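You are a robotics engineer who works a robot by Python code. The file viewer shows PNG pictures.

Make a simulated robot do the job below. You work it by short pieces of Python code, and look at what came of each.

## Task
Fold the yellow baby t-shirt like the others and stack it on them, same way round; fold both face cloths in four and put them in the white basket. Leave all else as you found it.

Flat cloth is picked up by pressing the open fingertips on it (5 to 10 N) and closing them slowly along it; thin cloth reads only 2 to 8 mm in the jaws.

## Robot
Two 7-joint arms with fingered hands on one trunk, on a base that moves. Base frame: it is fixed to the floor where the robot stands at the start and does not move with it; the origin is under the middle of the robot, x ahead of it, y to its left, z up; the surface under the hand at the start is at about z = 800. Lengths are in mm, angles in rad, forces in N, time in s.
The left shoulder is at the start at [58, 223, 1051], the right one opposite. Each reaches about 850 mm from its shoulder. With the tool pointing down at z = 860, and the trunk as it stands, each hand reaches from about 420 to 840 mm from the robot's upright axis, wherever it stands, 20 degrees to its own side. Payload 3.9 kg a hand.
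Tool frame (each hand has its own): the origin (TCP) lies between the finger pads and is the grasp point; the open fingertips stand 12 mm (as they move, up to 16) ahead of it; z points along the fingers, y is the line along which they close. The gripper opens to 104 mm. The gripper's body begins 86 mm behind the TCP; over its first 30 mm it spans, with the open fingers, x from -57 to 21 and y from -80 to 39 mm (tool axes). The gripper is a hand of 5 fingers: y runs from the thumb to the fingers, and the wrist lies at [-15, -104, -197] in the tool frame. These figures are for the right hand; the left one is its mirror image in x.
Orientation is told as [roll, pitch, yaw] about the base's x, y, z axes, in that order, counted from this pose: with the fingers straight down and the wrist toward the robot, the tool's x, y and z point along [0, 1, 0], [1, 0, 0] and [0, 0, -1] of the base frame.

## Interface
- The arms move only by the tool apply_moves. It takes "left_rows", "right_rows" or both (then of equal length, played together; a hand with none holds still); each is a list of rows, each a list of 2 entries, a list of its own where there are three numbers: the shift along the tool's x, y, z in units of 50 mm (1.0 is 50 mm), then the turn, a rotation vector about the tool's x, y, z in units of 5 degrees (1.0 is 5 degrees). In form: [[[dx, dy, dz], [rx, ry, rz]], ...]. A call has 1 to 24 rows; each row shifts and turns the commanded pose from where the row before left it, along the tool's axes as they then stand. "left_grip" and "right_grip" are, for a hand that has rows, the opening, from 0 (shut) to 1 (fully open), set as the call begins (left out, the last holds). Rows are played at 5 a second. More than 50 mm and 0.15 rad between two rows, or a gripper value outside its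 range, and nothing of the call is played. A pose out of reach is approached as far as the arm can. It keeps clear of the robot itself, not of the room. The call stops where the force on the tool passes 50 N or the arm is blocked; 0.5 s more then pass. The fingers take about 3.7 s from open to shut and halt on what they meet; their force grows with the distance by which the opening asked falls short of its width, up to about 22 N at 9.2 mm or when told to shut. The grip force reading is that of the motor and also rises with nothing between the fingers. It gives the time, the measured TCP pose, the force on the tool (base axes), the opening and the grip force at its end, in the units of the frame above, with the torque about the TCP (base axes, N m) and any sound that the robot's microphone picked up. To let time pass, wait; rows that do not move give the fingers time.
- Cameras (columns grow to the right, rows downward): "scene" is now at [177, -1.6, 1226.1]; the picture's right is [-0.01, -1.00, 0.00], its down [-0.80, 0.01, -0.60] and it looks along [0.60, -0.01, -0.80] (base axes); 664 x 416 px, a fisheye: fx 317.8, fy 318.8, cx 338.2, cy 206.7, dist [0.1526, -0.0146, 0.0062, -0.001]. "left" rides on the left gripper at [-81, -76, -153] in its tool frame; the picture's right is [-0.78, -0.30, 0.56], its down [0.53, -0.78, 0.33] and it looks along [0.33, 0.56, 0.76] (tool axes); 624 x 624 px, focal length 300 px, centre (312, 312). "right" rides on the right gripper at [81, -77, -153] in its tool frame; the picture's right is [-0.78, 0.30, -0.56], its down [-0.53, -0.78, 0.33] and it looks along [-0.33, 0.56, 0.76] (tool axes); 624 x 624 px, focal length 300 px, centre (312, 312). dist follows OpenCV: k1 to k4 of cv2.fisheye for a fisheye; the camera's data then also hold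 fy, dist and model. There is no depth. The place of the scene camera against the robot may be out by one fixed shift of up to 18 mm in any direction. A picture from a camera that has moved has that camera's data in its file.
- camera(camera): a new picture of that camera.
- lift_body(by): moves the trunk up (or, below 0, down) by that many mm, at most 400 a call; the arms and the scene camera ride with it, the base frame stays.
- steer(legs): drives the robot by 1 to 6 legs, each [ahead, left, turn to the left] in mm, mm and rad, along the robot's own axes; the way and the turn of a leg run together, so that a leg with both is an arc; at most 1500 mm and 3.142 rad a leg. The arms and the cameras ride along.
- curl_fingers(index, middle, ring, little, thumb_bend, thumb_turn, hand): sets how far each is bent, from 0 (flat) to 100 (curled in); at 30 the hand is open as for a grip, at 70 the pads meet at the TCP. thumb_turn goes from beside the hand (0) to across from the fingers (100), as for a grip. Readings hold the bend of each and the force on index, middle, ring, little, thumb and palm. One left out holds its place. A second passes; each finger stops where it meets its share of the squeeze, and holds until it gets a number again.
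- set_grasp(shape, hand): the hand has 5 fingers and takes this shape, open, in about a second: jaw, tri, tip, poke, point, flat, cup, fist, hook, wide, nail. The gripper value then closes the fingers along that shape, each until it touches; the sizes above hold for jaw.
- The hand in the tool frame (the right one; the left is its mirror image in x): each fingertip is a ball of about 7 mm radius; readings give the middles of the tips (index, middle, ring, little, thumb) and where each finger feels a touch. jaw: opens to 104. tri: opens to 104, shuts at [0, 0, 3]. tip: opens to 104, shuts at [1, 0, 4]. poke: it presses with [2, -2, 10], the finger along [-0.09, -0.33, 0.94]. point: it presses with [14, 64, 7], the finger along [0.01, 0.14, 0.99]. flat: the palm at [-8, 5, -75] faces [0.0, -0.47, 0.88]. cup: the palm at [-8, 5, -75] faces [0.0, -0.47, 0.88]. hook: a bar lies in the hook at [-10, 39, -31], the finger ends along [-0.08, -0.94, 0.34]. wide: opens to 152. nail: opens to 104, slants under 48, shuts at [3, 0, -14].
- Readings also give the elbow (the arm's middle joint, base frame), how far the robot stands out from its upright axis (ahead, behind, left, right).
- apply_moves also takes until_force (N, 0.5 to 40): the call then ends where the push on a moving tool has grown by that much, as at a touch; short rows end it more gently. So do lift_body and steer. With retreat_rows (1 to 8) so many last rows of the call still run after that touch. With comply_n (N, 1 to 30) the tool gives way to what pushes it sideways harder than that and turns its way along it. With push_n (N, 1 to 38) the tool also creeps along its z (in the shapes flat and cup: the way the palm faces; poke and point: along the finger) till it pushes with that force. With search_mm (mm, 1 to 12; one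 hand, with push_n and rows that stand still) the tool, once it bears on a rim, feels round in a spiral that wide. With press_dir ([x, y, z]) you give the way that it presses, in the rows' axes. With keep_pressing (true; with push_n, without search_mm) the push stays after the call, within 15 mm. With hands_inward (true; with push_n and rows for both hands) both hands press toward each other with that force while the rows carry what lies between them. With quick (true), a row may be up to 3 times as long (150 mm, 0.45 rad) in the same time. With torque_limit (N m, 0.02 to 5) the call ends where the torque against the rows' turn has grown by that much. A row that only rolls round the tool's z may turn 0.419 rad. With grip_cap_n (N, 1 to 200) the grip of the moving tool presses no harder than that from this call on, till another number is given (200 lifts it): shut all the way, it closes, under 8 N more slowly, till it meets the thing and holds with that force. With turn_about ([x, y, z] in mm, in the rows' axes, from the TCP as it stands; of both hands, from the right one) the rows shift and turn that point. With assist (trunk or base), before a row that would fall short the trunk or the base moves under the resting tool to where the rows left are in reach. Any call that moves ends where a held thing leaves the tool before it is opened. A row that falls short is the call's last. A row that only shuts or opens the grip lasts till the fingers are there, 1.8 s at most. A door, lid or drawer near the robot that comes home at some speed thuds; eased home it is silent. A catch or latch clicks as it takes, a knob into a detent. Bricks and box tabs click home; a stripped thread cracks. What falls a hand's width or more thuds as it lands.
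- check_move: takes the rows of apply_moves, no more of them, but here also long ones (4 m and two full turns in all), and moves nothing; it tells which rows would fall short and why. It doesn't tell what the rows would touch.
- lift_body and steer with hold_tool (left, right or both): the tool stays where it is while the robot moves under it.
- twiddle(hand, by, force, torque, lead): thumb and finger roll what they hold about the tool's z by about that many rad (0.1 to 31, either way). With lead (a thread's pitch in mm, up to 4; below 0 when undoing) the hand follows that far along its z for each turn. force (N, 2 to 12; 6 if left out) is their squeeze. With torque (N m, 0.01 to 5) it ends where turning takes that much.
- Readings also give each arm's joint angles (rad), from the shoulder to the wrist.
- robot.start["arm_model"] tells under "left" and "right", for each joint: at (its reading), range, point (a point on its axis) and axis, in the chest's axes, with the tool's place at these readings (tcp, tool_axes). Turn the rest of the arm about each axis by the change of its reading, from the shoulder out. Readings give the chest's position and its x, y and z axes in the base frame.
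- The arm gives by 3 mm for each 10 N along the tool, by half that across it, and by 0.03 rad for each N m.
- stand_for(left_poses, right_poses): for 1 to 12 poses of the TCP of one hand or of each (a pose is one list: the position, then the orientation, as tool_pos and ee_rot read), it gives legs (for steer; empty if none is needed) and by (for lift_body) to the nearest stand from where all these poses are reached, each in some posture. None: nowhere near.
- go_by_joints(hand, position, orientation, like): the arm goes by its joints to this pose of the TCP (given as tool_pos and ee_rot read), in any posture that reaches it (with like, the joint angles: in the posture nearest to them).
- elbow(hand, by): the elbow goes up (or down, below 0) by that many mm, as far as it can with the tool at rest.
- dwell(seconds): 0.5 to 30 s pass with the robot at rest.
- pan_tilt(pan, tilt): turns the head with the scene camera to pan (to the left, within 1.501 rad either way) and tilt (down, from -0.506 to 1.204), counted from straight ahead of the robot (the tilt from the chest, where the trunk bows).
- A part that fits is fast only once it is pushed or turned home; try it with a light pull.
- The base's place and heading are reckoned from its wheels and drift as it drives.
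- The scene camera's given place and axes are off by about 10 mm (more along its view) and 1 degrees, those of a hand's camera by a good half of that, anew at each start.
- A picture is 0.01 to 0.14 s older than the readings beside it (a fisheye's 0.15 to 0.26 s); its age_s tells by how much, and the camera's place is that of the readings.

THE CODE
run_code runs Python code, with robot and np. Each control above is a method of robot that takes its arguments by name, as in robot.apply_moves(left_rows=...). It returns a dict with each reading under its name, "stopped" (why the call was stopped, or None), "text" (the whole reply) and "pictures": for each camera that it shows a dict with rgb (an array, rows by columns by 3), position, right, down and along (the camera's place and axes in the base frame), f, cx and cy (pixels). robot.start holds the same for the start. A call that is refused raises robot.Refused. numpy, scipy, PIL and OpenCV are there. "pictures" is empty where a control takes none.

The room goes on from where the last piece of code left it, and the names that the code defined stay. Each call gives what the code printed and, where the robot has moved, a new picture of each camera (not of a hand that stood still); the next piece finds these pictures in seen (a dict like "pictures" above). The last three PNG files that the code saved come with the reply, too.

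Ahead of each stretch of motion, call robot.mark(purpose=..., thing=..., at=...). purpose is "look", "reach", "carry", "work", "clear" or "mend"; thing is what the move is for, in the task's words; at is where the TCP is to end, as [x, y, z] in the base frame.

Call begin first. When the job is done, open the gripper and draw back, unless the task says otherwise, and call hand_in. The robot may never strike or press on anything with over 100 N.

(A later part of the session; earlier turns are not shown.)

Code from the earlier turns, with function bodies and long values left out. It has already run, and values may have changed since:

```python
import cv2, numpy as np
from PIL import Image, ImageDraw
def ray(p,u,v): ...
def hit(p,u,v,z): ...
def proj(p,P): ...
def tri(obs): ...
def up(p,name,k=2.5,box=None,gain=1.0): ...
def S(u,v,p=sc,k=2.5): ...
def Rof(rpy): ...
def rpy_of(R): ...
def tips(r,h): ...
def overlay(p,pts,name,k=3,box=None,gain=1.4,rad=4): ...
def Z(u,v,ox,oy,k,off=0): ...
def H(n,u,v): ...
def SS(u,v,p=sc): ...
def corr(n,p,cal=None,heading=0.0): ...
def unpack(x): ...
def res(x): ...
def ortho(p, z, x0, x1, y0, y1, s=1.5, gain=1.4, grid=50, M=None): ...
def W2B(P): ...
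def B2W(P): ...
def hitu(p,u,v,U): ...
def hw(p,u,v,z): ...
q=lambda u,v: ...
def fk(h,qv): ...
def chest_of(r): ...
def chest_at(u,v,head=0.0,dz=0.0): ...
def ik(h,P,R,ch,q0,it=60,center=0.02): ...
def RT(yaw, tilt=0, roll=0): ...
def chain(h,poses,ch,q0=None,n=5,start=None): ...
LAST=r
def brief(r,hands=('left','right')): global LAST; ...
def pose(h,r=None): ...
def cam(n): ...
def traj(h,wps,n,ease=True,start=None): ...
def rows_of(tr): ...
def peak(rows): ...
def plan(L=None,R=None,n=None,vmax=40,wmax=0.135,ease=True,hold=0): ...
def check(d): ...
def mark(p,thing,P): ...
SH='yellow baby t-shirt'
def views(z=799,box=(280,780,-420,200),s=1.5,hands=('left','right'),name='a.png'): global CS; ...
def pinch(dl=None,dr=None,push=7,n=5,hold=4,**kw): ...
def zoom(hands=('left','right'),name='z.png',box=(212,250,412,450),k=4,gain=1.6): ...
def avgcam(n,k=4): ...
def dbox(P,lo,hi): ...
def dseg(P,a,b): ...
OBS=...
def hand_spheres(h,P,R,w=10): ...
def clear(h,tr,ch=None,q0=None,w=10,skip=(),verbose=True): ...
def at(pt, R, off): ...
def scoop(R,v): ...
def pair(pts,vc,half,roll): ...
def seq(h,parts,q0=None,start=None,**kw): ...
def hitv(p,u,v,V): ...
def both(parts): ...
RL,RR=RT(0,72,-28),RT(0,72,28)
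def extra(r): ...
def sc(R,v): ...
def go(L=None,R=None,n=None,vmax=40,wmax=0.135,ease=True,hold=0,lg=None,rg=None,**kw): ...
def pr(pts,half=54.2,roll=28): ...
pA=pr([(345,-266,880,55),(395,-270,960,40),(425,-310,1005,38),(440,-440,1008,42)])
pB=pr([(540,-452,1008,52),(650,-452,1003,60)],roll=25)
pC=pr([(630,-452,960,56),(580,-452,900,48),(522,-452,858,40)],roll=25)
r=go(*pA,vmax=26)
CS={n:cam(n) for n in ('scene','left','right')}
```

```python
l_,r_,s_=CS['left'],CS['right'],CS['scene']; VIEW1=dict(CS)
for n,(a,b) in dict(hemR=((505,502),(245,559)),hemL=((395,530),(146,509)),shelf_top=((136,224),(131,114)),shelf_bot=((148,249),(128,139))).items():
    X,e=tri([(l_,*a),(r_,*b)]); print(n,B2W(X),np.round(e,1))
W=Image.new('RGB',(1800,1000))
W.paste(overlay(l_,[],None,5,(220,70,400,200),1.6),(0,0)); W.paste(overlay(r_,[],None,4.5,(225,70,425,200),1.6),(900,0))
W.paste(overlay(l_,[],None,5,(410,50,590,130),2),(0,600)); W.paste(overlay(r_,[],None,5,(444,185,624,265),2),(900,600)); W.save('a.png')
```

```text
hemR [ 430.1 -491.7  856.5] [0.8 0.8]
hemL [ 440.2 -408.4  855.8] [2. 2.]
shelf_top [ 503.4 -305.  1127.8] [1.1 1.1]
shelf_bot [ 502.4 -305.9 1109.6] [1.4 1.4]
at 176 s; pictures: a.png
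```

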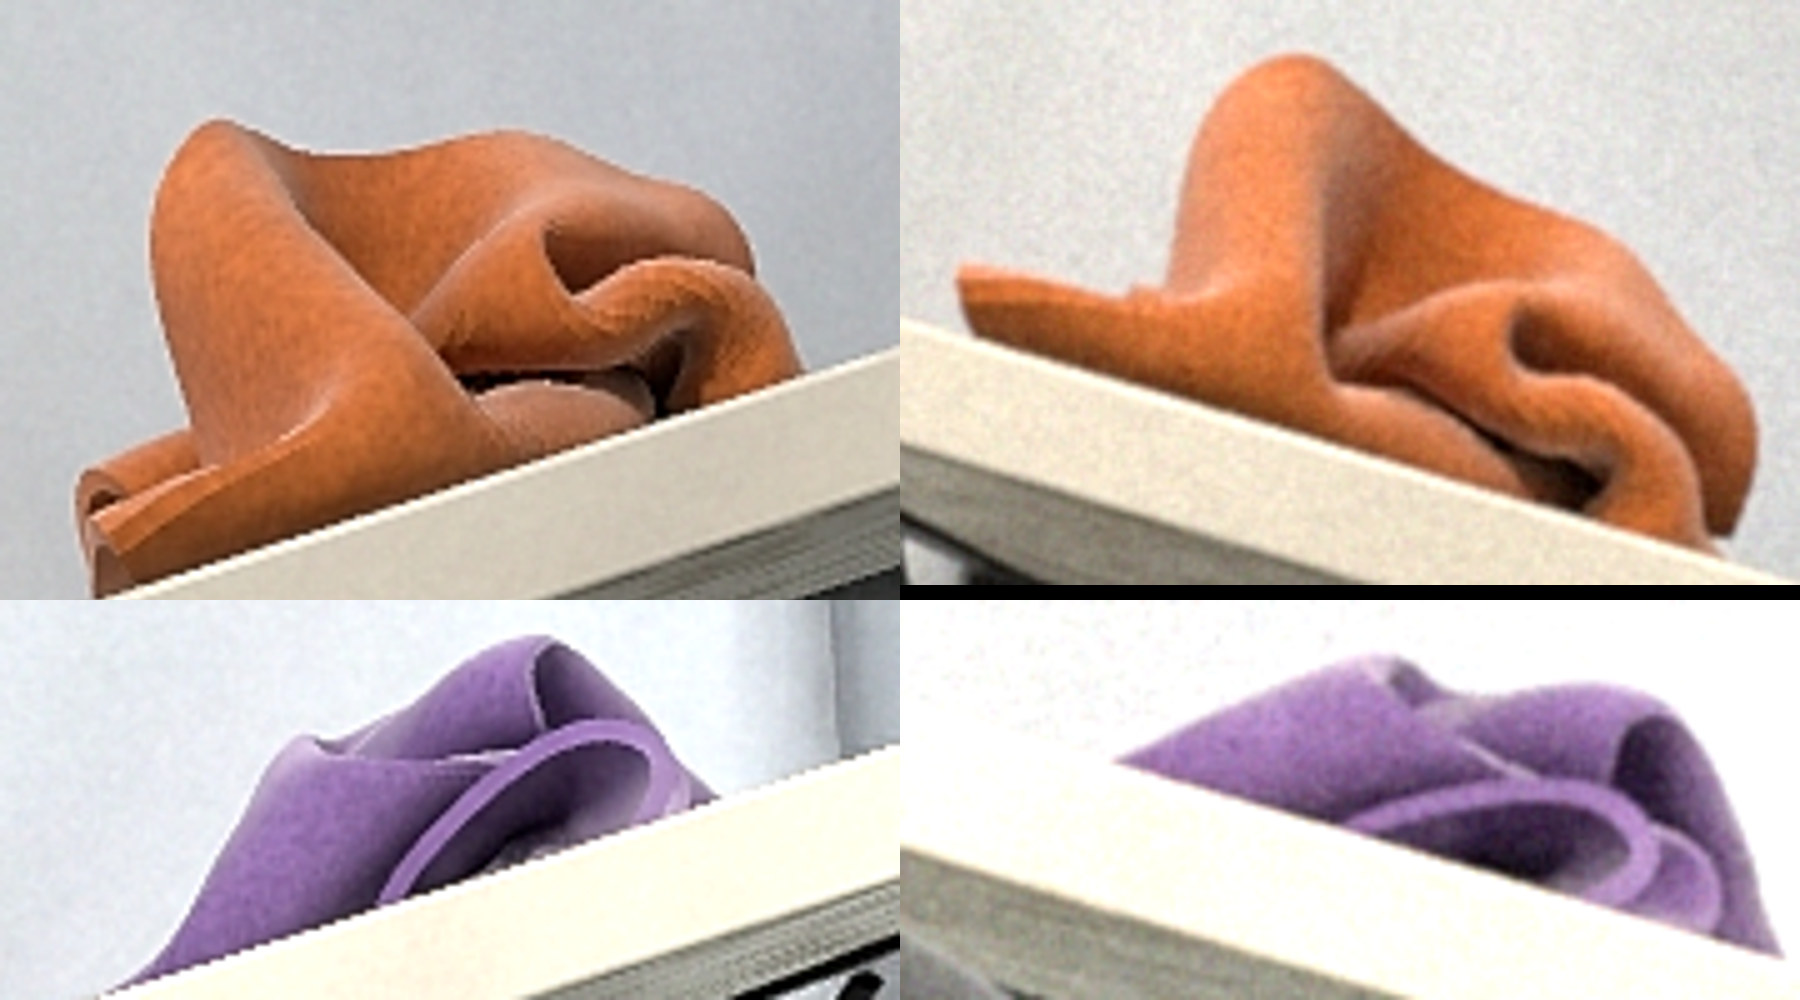

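```python
import inspect
print(pose('left'),pose('right'))
```

```text
(array([ 441.1, -387.1, 1006.8]), array([[ 0.1,  0.7,  0.7],
       [ 0.9,  0.1, -0.3],
       [-0.3,  0.7, -0.7]])) (array([ 438.6, -495.9, 1008. ]), array([[-0.5,  0.7,  0.5],
       [ 0.8,  0.1,  0.6],
       [ 0.4,  0.7, -0.7]]))
at 176 s; pictures: none, as the robot has not moved
```

```python
ps={n:cam(n) for n in ('scene','left','right')}
overlay(ps['scene'],[],'s.png',k=2,gain=1.2)
W=Image.new('RGB',(1248,624))
W.paste(overlay(ps['left'],[],None,k=1,gain=1.3),(0,0));W.paste(overlay(ps['right'],[],None,k=1,gain=1.3),(624,0));W.save('h.png')
import time
print(OBS.keys())
```

```text
dict_keys(['shelf', 'strut', 'brk', 'wall', 'side', 'counter', 'basket', 'stack'])
at 180 s; pictures: s.png, h.png
```

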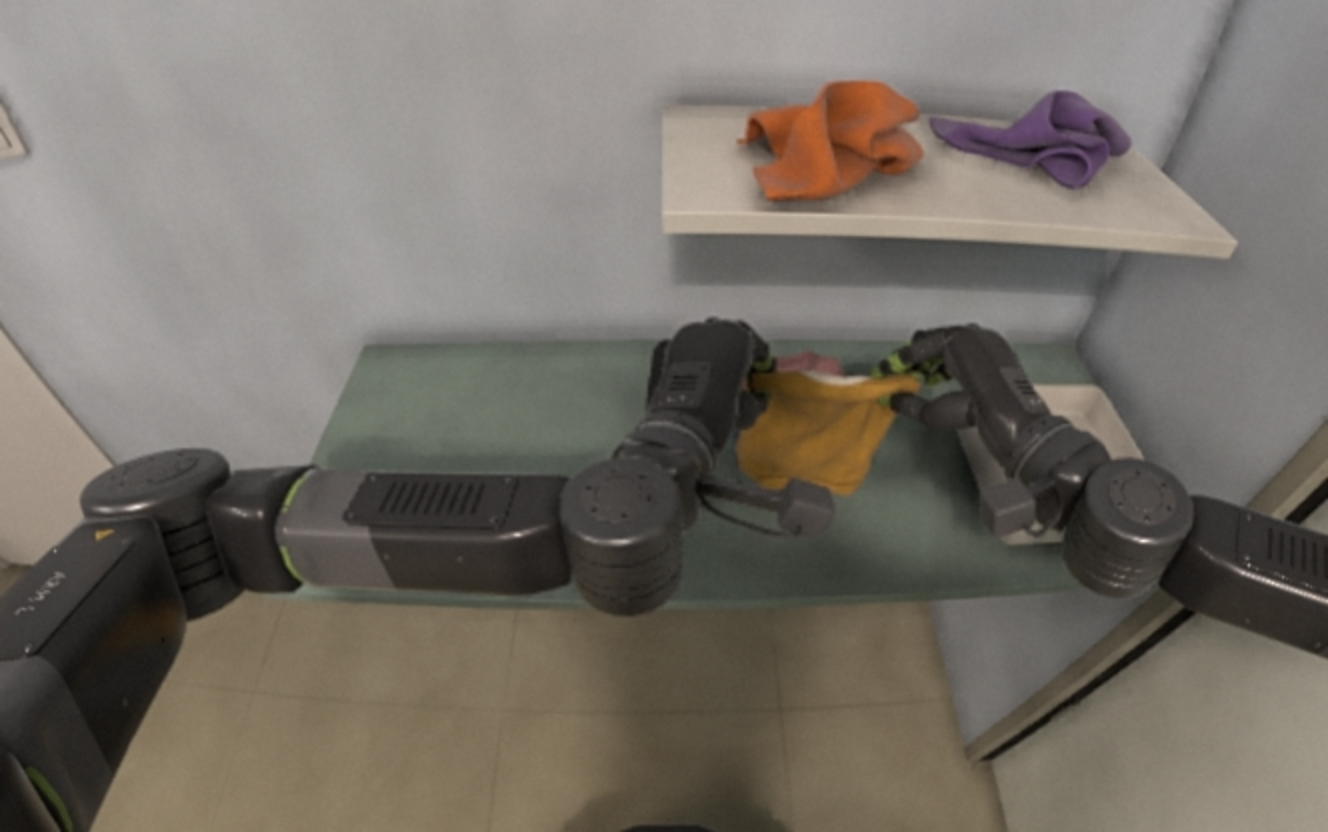

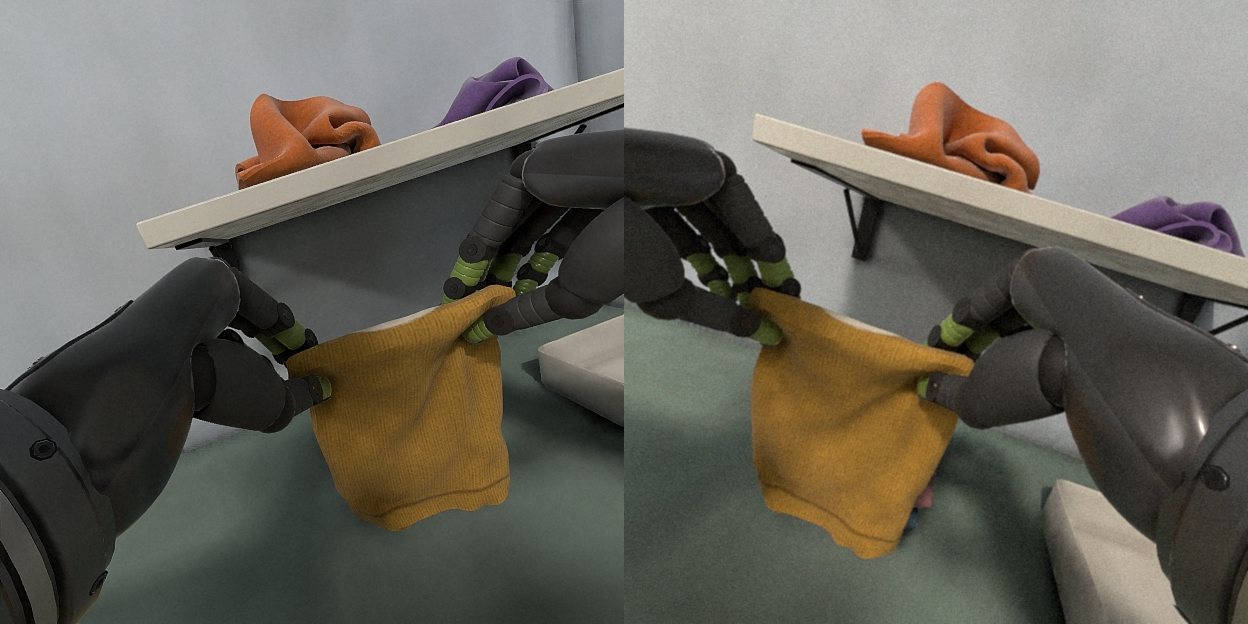

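```python
pB=pr([(540,-452,1002,52),(662,-452,998,60)],roll=25)
pC=pr([(645,-452,955,56),(590,-452,900,48),(524,-452,858,40)],roll=25)
both([(*pB,10),(*pC,12)])
check(plan(*pB))
```

```text
left ik (np.float64(0.0), 10) margin (np.float64(0.07), 'j5', 0) {'shelf': (20, 'knuck', 5), 'strut': (13, 'knuck', 10), 'brk': (24, 'knuck', 6)} elbow end [ 267.  -78. 1062.]
right ik (np.float64(0.0), 10) margin (np.float64(0.25), 'j5', 0) {'shelf': (21, 'knuck', 5), 'side': (38, 'elbow', 0)} elbow end [ 183. -715. 1040.]
left ik (np.float64(0.0), 12) margin (np.float64(0.35), 'j5', 12) {'shelf': (31, 'knuck', 0), 'strut': (13, 'knuck', 0), 'brk': (30, 'knuck', 0), 'counter': (50, 'thb2', 12), 'stack': (17, 'thb2', 12)} elbow end [221. -30. 999.]
right ik (np.float64(0.0), 12) margin (np.float64(0.7), 'j5', 12) {'shelf': (31, 'knuck', 0), 'counter': (50, 'thb2', 12), 'basket': (41, 'wrist', 8), 'stack': (17, 'thb2', 12)} elbow end [  96. -765. 1020.]
check: 7 rows [[37.23, 0.07], [37.65, 0.07]] every row is in reach
left fingertips at the last pose, as now bent (base frame): [[731.0, -268.0, 1001.0], [734.0, -253.0, 996.0], [733.0, -235.0, 992.0], [726.0, -217.0, 996.0], [724.0, -264.0, 985.0]]
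right fingertips at the last pose, as now bent (base frame): [[749.0, -358.0, 1001.0], [762.0, -373.0, 997.0], [764.0, -389.0, 992.0], [764.0, -409.0, 995.0], [745.0, -367.0, 985.0]]
at 183 s; pictures: scene
```

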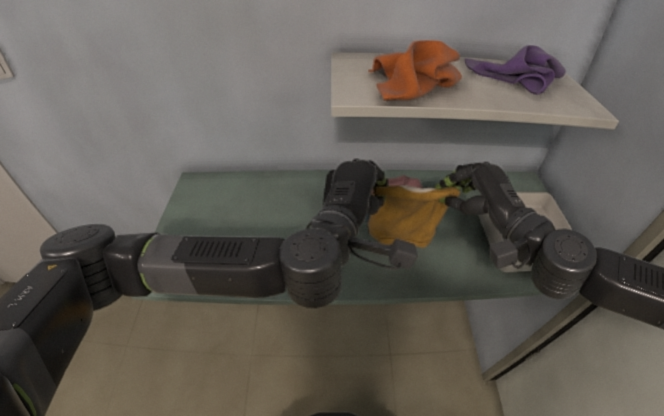

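```python
pB=pr([(540,-452,1005,52),(662,-452,1000,60)],roll=25)
mark('carry',SH,[662,-452,1000])
r=go(*pB,n=11)
zoom(box=(162,250,462,550),k=2.3)
CS={n:cam(n) for n in ('scene','left','right')}
```

```text
t 186.2 stopped: None {}
  left W [ 661.7 -397.8  999.9] z [0.78, -0.43, -0.45] y [0.5, -0.0, 0.86] F [ 0.   0.2 -0.6] w 0.0 gf 21.8 ff [0.0, 0.0, 0.0, 0.1, 0.1, 0.0] elb [ 273.  -71. 1074.] q [1.161, 0.089, -1.539, 1.004, 2.229, 0.71, -0.778]
  right W [ 662.8 -506.5  999.2] z [0.78, 0.42, -0.46] y [0.5, 0.0, 0.86] F [-0.7  0.2  0. ] w 0.0 gf 22.1 ff [0.1, 0.0, 0.0, 0.0, 0.0, 0.1] elb [ 181. -716. 1041.] q [0.866, 0.67, -0.998, 1.251, 1.382, 0.279, -0.143]
at 187 s; pictures: scene, right, left, z.png
```

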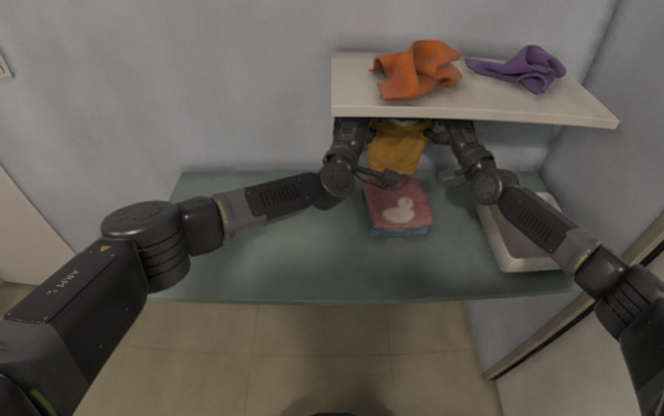

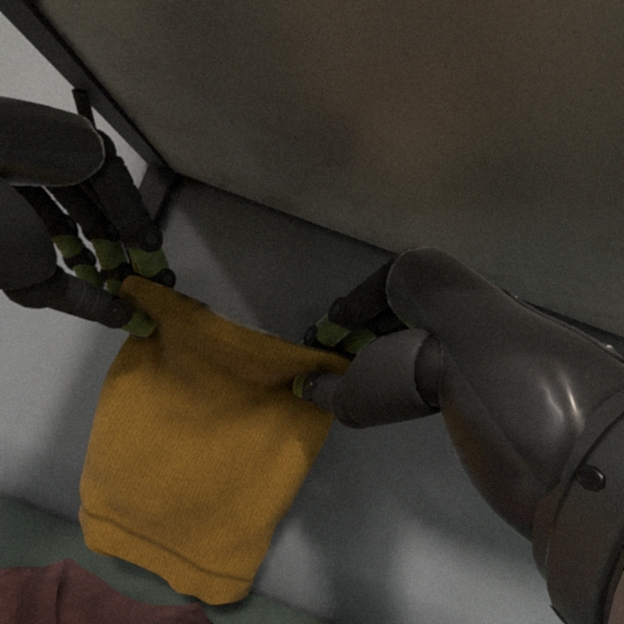

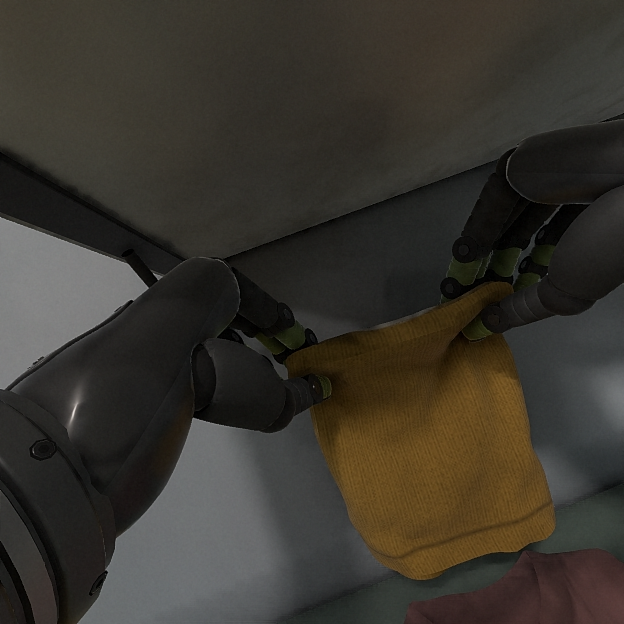

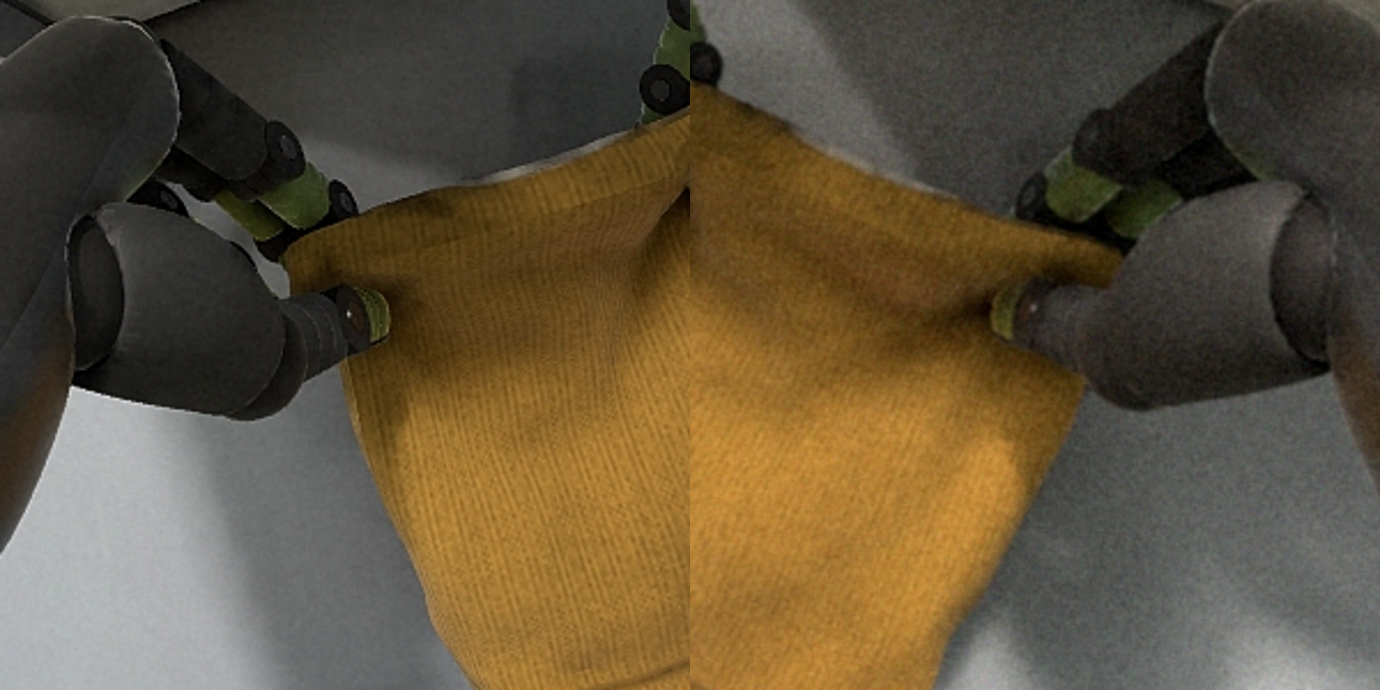

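```python
L_,R_=CS['left'],CS['right']
for nm,a,b in [('hemL',(376,556),(80,510)),('hemR',(552,506),(251,586)),('botL',(418,579),(88,545)),('botR',(535,543),(225,604)),('pinkpeak',(527,551),(70,561)),('pinkR',(605,550),(195,604))]:
    X,e=tri([(L_,*a),(R_,*b)]); print(nm,B2W(X).round(),np.round(e,1))
print([hw(CS['scene'],*p,835).round() for p in [(363,188),(418,180),(432,226),(375,230)]])
im=ortho(CS['scene'],833,440,740,-600,-300,s=3,M=W2B); im.save('a.png')
```

```text
hemL [ 684. -396.  859.] [3.9 3.9]
hemR [ 681. -519.  853.] [1. 1.]
botL [ 668. -416.  852.] [1.6 1.6]
botR [ 702. -508.  817.] [0.5 0.5]
pinkpeak [ 580. -451.  923.] [1. 1.]
pinkR [ 608. -492.  893.] [3.5 3.5]
[array([ 626., -378.,  835.]), array([ 655., -522.,  835.]), array([ 503., -526.,  835.]), array([ 493., -396.,  835.])]
at 187 s; pictures: a.png
```

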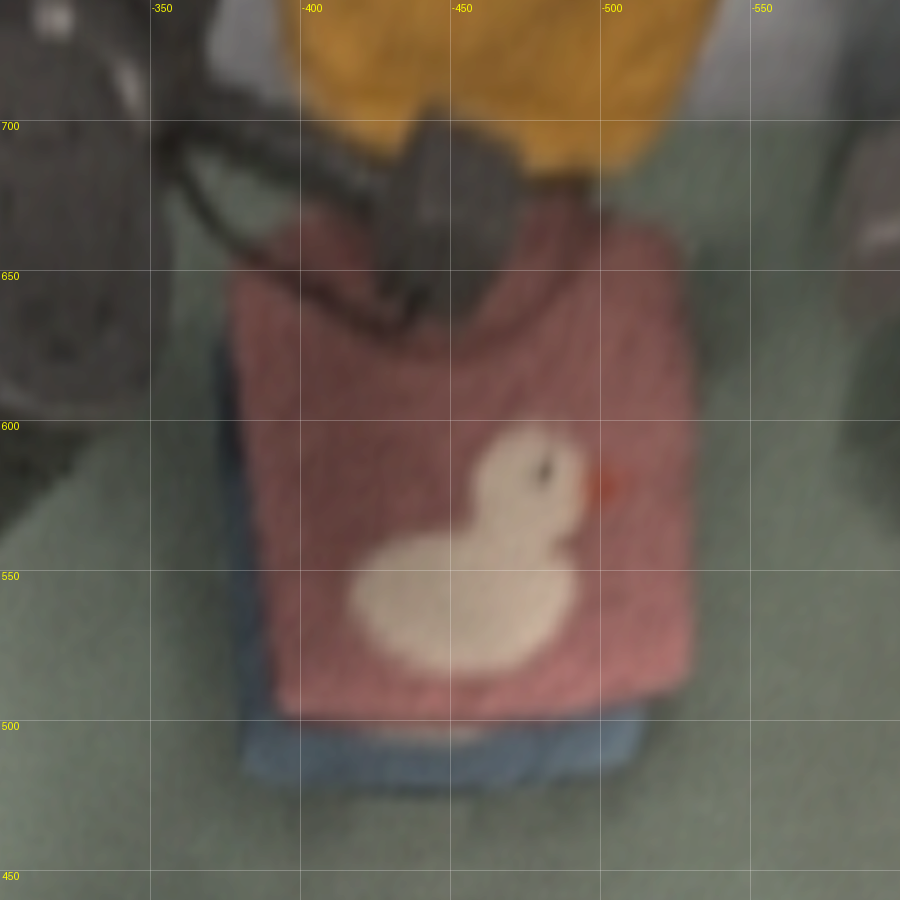

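```python
def prv(pts,vc=-455,half=54.2,roll=25):
    L=[([u,vc+half,z],RT(0,t,-roll)) for u,v,z,t in pts]; R=[([u,vc-half,z],RT(0,t,roll)) for u,v,z,t in pts]
    return L,R
pC=prv([(644,0,974,58),(606,0,932,54),(566,0,890,50),(526,0,860,46)])
both([(*pC,14)])
mark('carry',SH,[526,-455,860])
r=go(*pC,n=15)
views(z=845,box=(440,740,-600,-300),s=2.2)
```

```text
left ik (np.float64(0.0), 14) margin (np.float64(0.48), 'j2', 0) {'shelf': (29, 'knuck', 0), 'strut': (12, 'knuck', 0), 'brk': (28, 'knuck', 0), 'counter': (46, 'wrist', 14), 'stack': (16, 'thb2', 14)} elbow end [ 227.  -36. 1004.]
right ik (np.float64(0.0), 14) margin (np.float64(0.94), 'j4', 14) {'shelf': (29, 'knuck', 0), 'counter': (46, 'wrist', 14), 'basket': (34, 'wrist', 10), 'stack': (16, 'thb2', 14)} elbow end [  83. -755.  998.]
t 190.9 stopped: None {}
  left W [ 526.7 -401.5  860.7] z [0.66, -0.42, -0.62] y [0.69, 0.0, 0.73] F [ 1.2 -0.2  1.9] w 0.0 gf 22.3 ff [0.1, 0.1, 0.0, 0.0, 0.9, 0.0] elb [ 226.  -37. 1003.] q [0.904, 0.192, -1.611, 1.342, 2.356, 0.934, -0.951]
  right W [ 526.4 -509.1  861. ] z [0.66, 0.42, -0.62] y [0.69, -0.0, 0.72] F [0.5 0.2 2.3] w 0.0 gf 21.2 ff [0.1, 0.1, 0.1, 0.0, 0.1, 0.0] elb [  81. -753.  998.] q [0.436, 0.813, -0.901, 1.573, 1.749, 0.323, -0.548]
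at 191 s; pictures: scene, right, left, a.png
```

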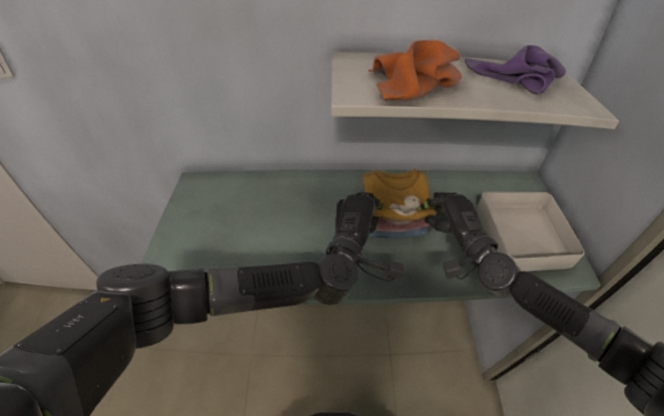

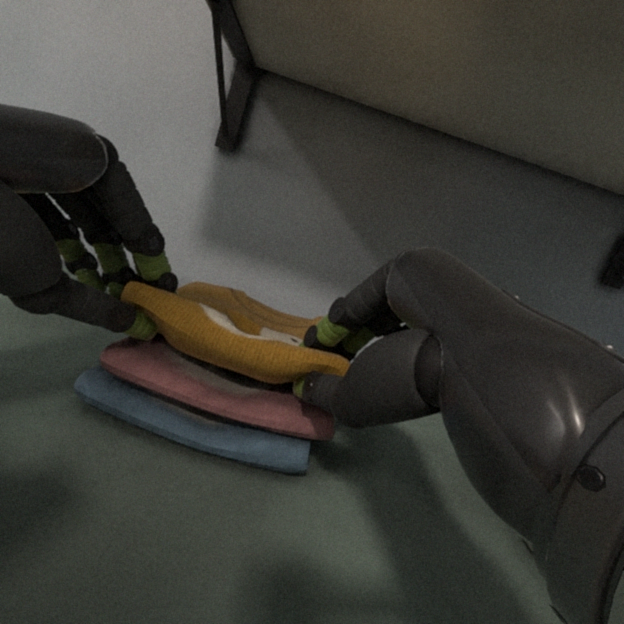

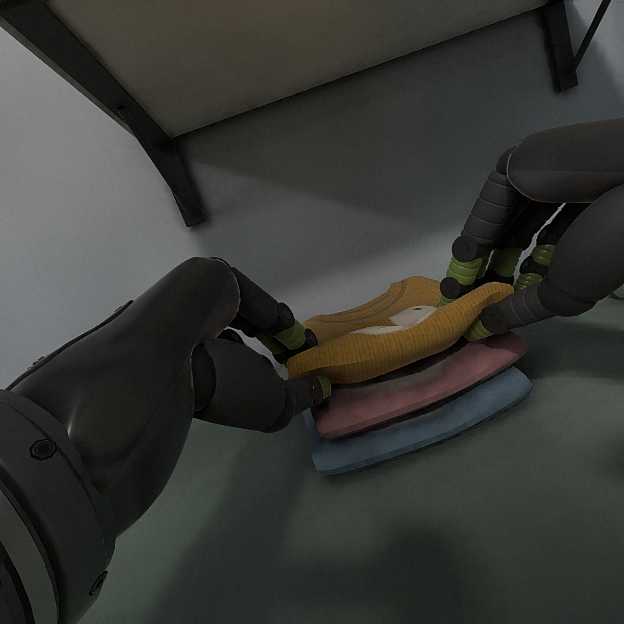

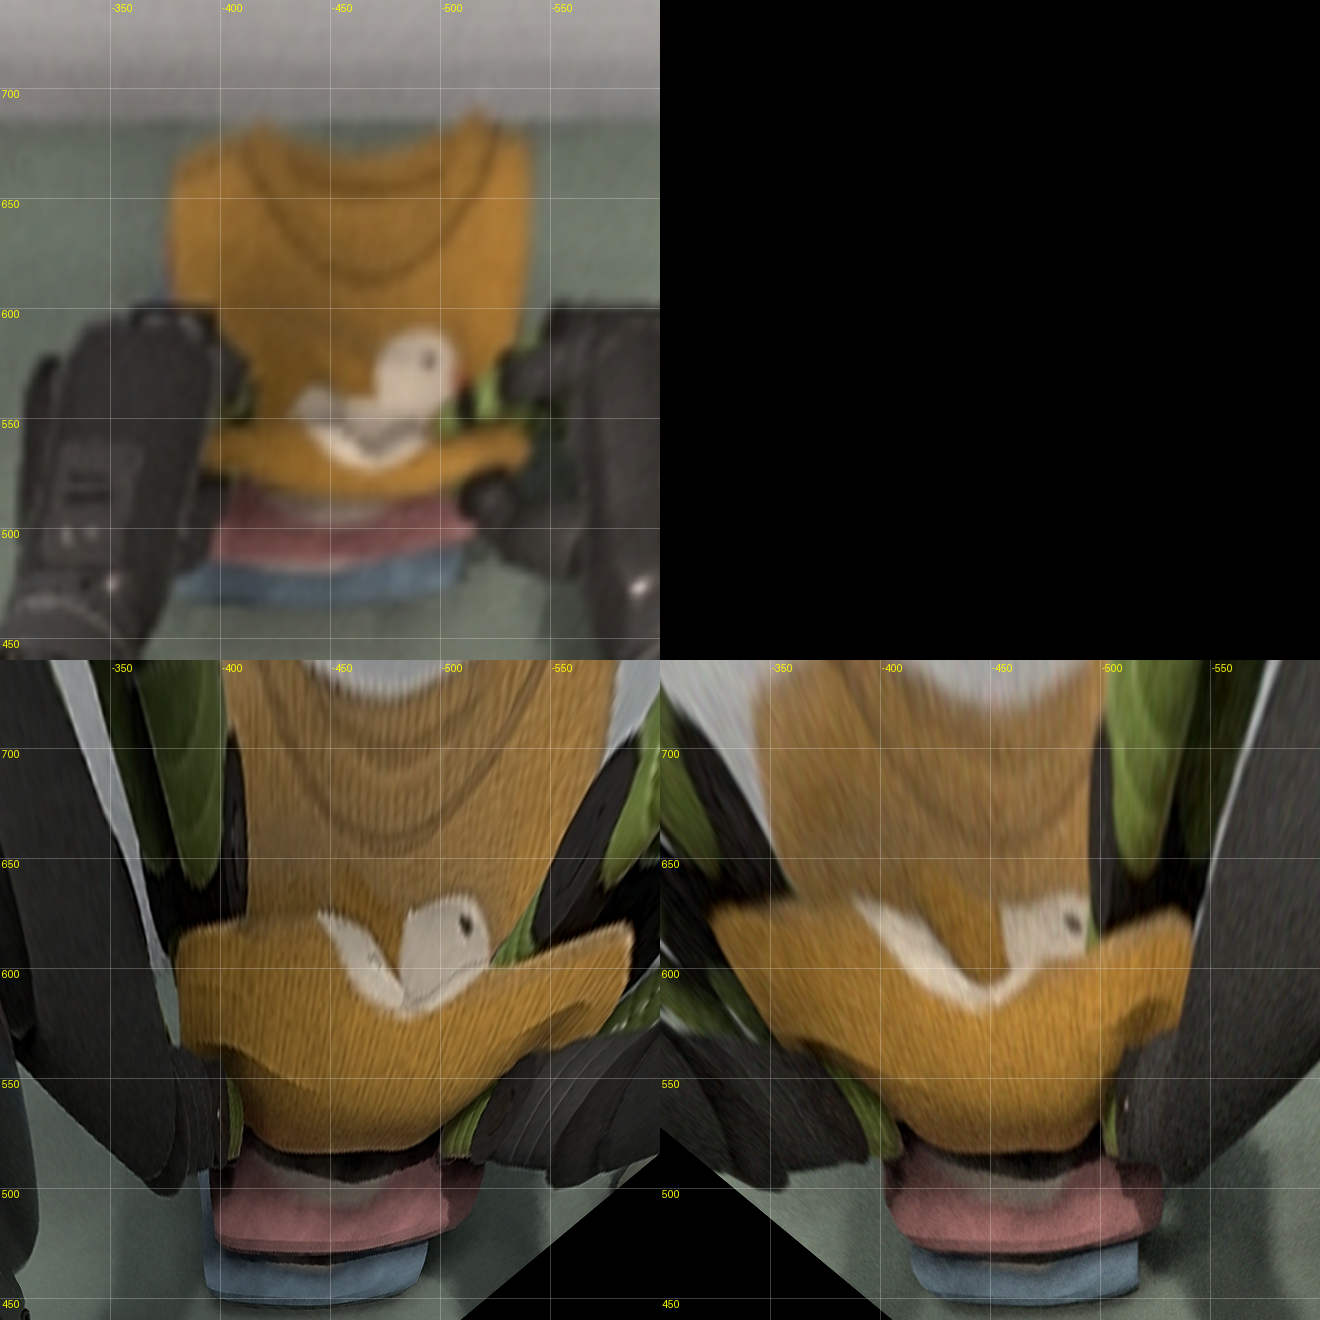

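```python
def sym(pts,vc=-455):
    L=[([u,vc+half,z],RT(0,t,-roll),tt) for u,half,z,t,roll,tt in pts]; R=[([u,vc-half,z],RT(0,t,roll),tt) for u,half,z,t,roll,tt in pts]
    return L,R
pD=sym([(521,55,866,47,25,0.35),(505,60,872,48,25,0.6),(470,72,880,48,25,0.82),(430,85,900,48,25,1.0)])
both([(*pD,14)])
mark('clear',SH,[430,-455,900])
r=go(*pD,n=15,ease=False,lg=34,rg=34)
views(z=845,box=(440,740,-600,-300),s=2.2)
```

```text
left ik (np.float64(0.0), 14) margin (np.float64(0.51), 'j5', 14) {'counter': (44, 'wrist', 0), 'stack': (16, 'thb2', 0)} elbow end [202.  23. 997.]
right ik (np.float64(0.0), 14) margin (np.float64(0.58), 'j4', 14) {'side': (56, 'elbow', 14), 'counter': (45, 'wrist', 1), 'basket': (45, 'wrist', 1), 'stack': (17, 'thb2', 1)} elbow end [  16. -814. 1055.]
t 194.8 stopped: None {}
  left W [ 430.  -369.8  899.4] z [0.67, -0.42, -0.61] y [0.67, -0.0, 0.74] F [ 0.4  0.  -0.4] w 32.0 gf 0.0 ff [0.1, 0.1, 0.0, 0.1, 0.0, 0.0] elb [201.  25. 996.] q [0.838, 0.386, -1.641, 1.815, 2.356, 1.166, -1.143]
  right W [ 429.2 -539.6  900.1] z [0.67, 0.42, -0.61] y [0.67, -0.0, 0.74] F [-0.4  0.2  0.1] w 33.9 gf 0.1 ff [0.0, 0.0, 0.0, 0.1, 0.1, 0.1] elb [  18. -814. 1059.] q [0.22, 1.122, -0.874, 1.948, 1.826, 0.511, -0.576]
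at 195 s; pictures: scene, right, left, a.png
```

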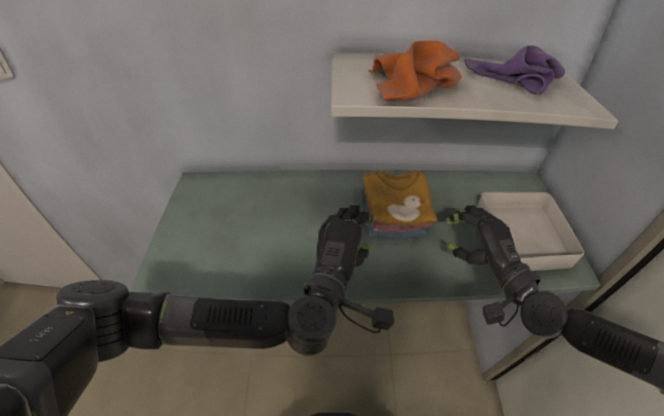

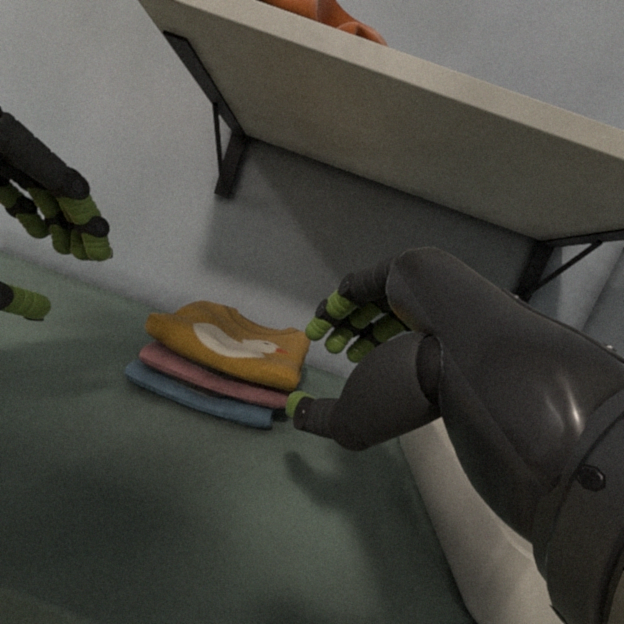

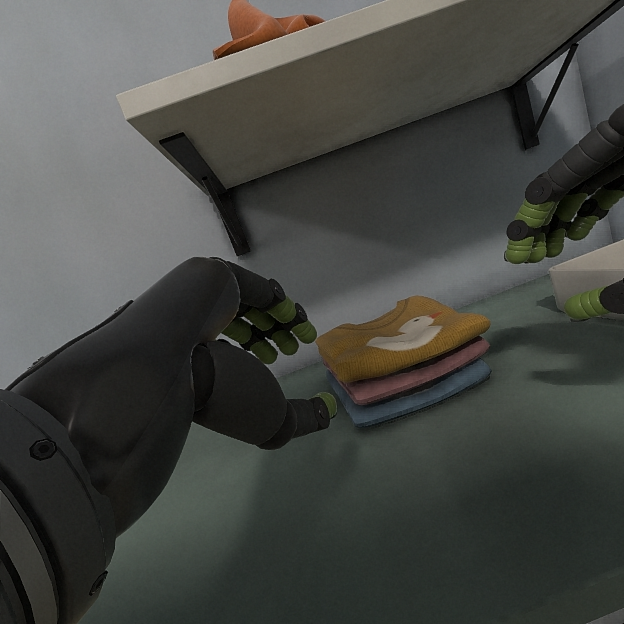

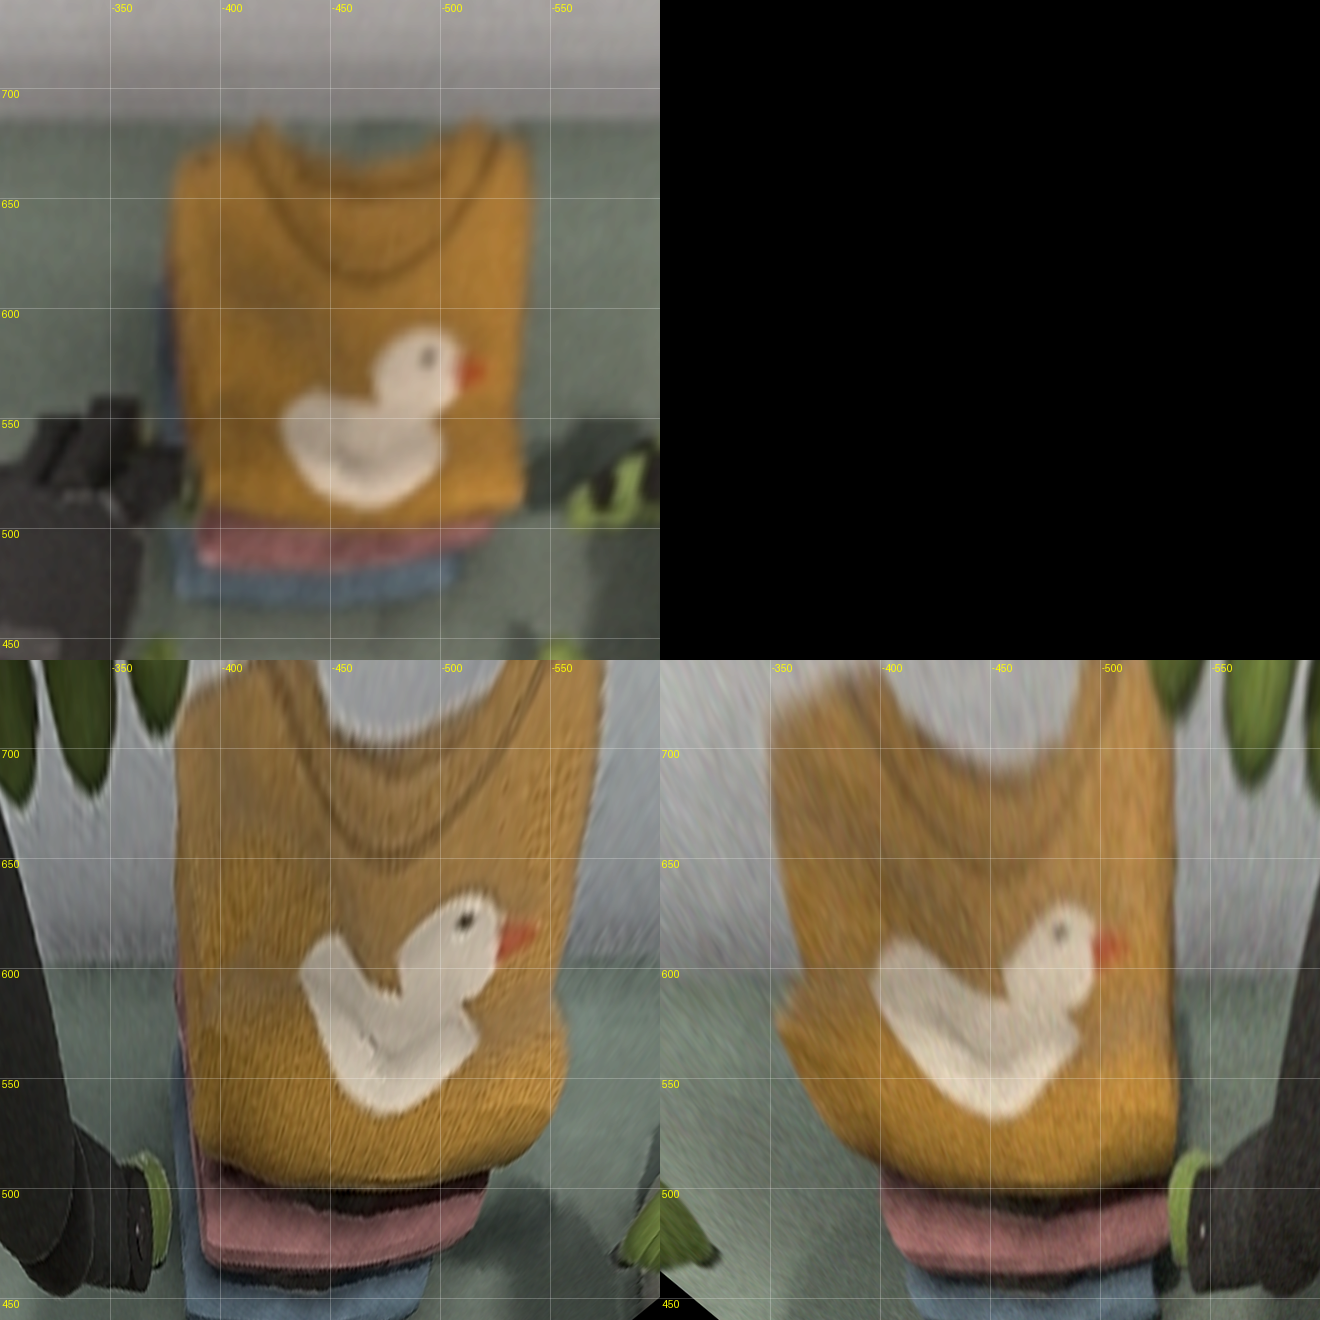

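```python
imgs=[cam('scene') for _ in range(6)]
S=dict(imgs[0]); S['rgb']=np.mean([i['rgb'].astype(float) for i in imgs],0)
overlay(S,[],'s.png',k=6,box=(355,25,580,115),gain=1.5)
print(B2W(S['position']))
W=Image.new('RGB',(1400,700))
W.paste(overlay(VIEW1['left'],[],None,k=4,box=(220,40,395,215),gain=1.5),(0,0));W.paste(overlay(VIEW1['right'],[],None,k=3.5,box=(225,40,425,240),gain=1.5),(700,0));W.save('h.png')
```

```text
[  54.5 -306.2 1379.8]
at 195 s; pictures: s.png, h.png
```

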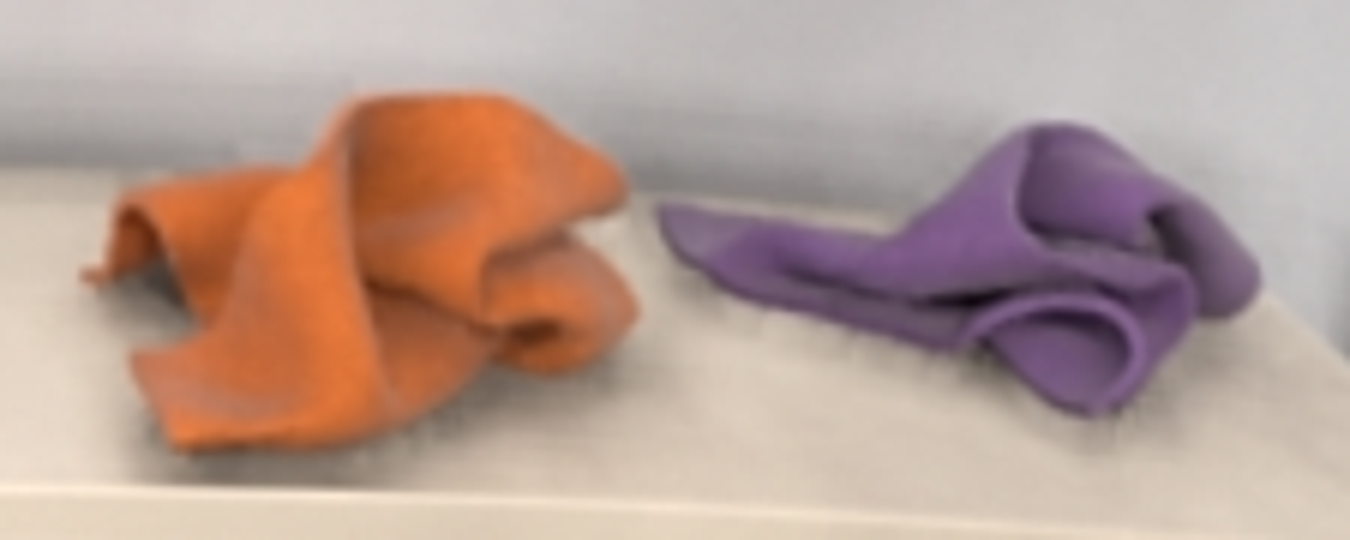

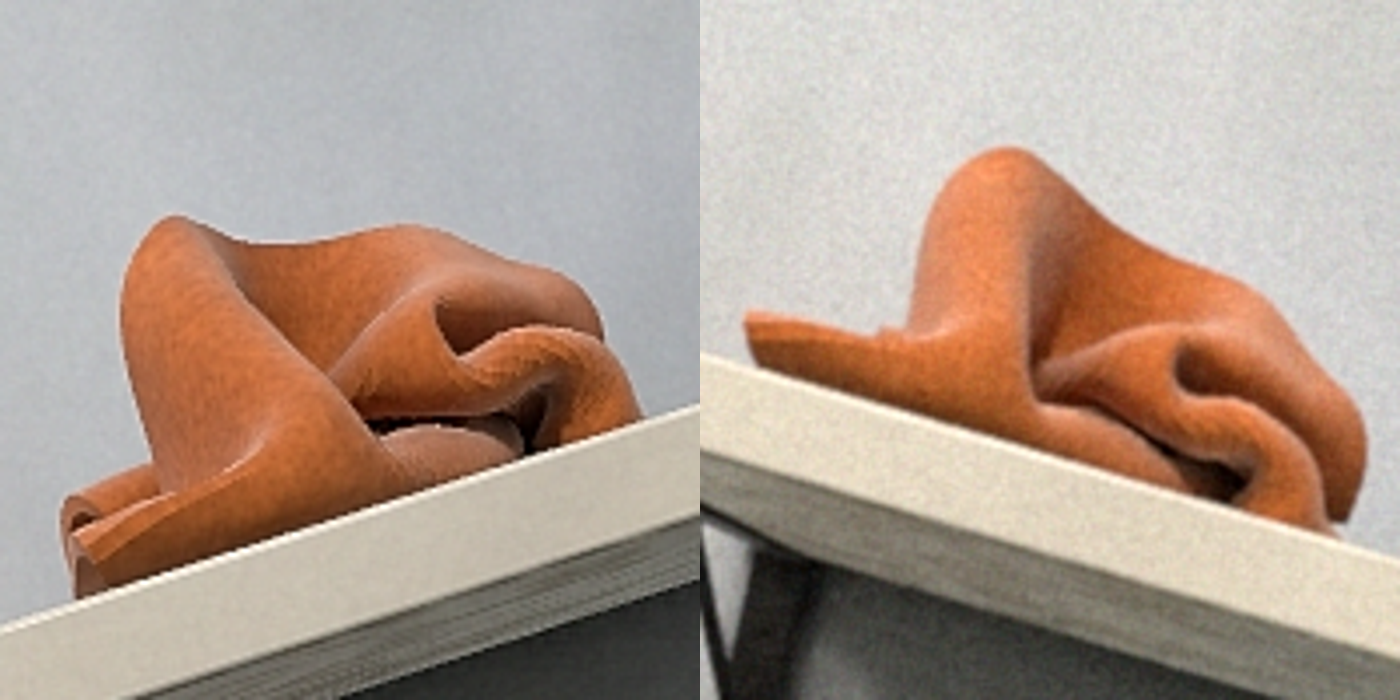

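```python
wl=[([400,-280,1030],RT(-15,45,-15)),([450,-240,1190],RT(-40,35,-5)),([590,-290,1235],RT(-65,25,0))]
seq('left',[(wl,20)])
d=plan(wl,None); check(d)
print(LAST['text'][-1500:])
```

```text
left ik (np.float64(5.5), 12) margin (np.float64(0.0), 'j5', 8) {} elbow end [ 266.   20. 1318.]
    q [1.96, 0.38, -1.77, 0.95, 2.58, -0.84, -0.8]
check: 17 rows [[38.8, 0.09]] every row is in reach
left fingertips at the last pose, as now bent (base frame): [[645.0, -190.0, 1241.0], [659.0, -180.0, 1241.0], [672.0, -169.0, 1245.0], [681.0, -157.0, 1256.0], [623.0, -151.0, 1220.0]]
.8
left_tool_pos: [494.1, -278.5, 899.4]
left_ee_rot: [-0.433, -0.834, 0.192]
left_contact_force: [0.4, 0.1, -0.4]
left_wrist_torque: [-0.01, -0.02, 0.01]
left_grip_width: 32.0
left_finger_force: 0.0
left_shape: jaw
left_bend: [57.0, 56.0, 57.0, 57.0, 58.0, 100.0]
left_finger forces: [0.1, 0.1, 0.0, 0.1, 0.0, 0.0]
left_fingertips: [[-7.3, 23.9, 4.0], [11.6, 23.9, 3.8], [28.5, 25.0, 0.4], [42.8, 25.4, -12.7], [0.4, -25.3, 4.1]]
left_joint angles: [0.838, 0.386, -1.641, 1.815, 2.356, 1.166, -1.143]
left_elbow: [192.0, 64.0, 996.0]
right_tool_pos: [526.5, -445.2, 900.1]
right_ee_rot: [0.438, -0.833, 0.196]
right_contact_force: [-0.4, 0.1, 0.1]
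right_wrist_torque: [-0.01, 0.01, -0.07]
right_grip_width: 33.9
right_finger_force: 0.1
right_shape: jaw
right_bend: [57.0, 57.0, 57.0, 57.0, 57.0, 100.0]
right_finger forces: [0.0, 0.0, 0.0, 0.1, 0.1, 0.1]
right_fingertips: [[5.5, 24.1, 3.3], [-10.7, 23.9, 4.2], [-27.7, 25.6, 0.7], [-43.5, 26.6, -13.7], [0.5, -24.9, 3.2]]
right_joint angles: [0.22, 1.122, -0.874, 1.948, 1.826, 0.511, -0.576]
right_elbow: [177.0, -795.0, 1059.0]
left joints allow a turn about the tool's z of: [4.538, -1.745]
right joints allow a turn about the tool's z of: [1.047, -4.712]
trunk travel left (down, up): [-324.0, 68.0]
robot x, y, heading: [19.8, -300.8, 0.195]
stands out: [510.0, 350.0, 380.0, 590.0]
chest position: [-4.2, -311.3, 1209.7]
chest axes: [[0.9807, 0.1949, -0.0184], [-0.1949, 0.9808, 0.0014], [0.0183, 0.0022, 0.9998]]
head pan, tilt: [0.0, 0.799]
at 195 s; pictures: scene
```

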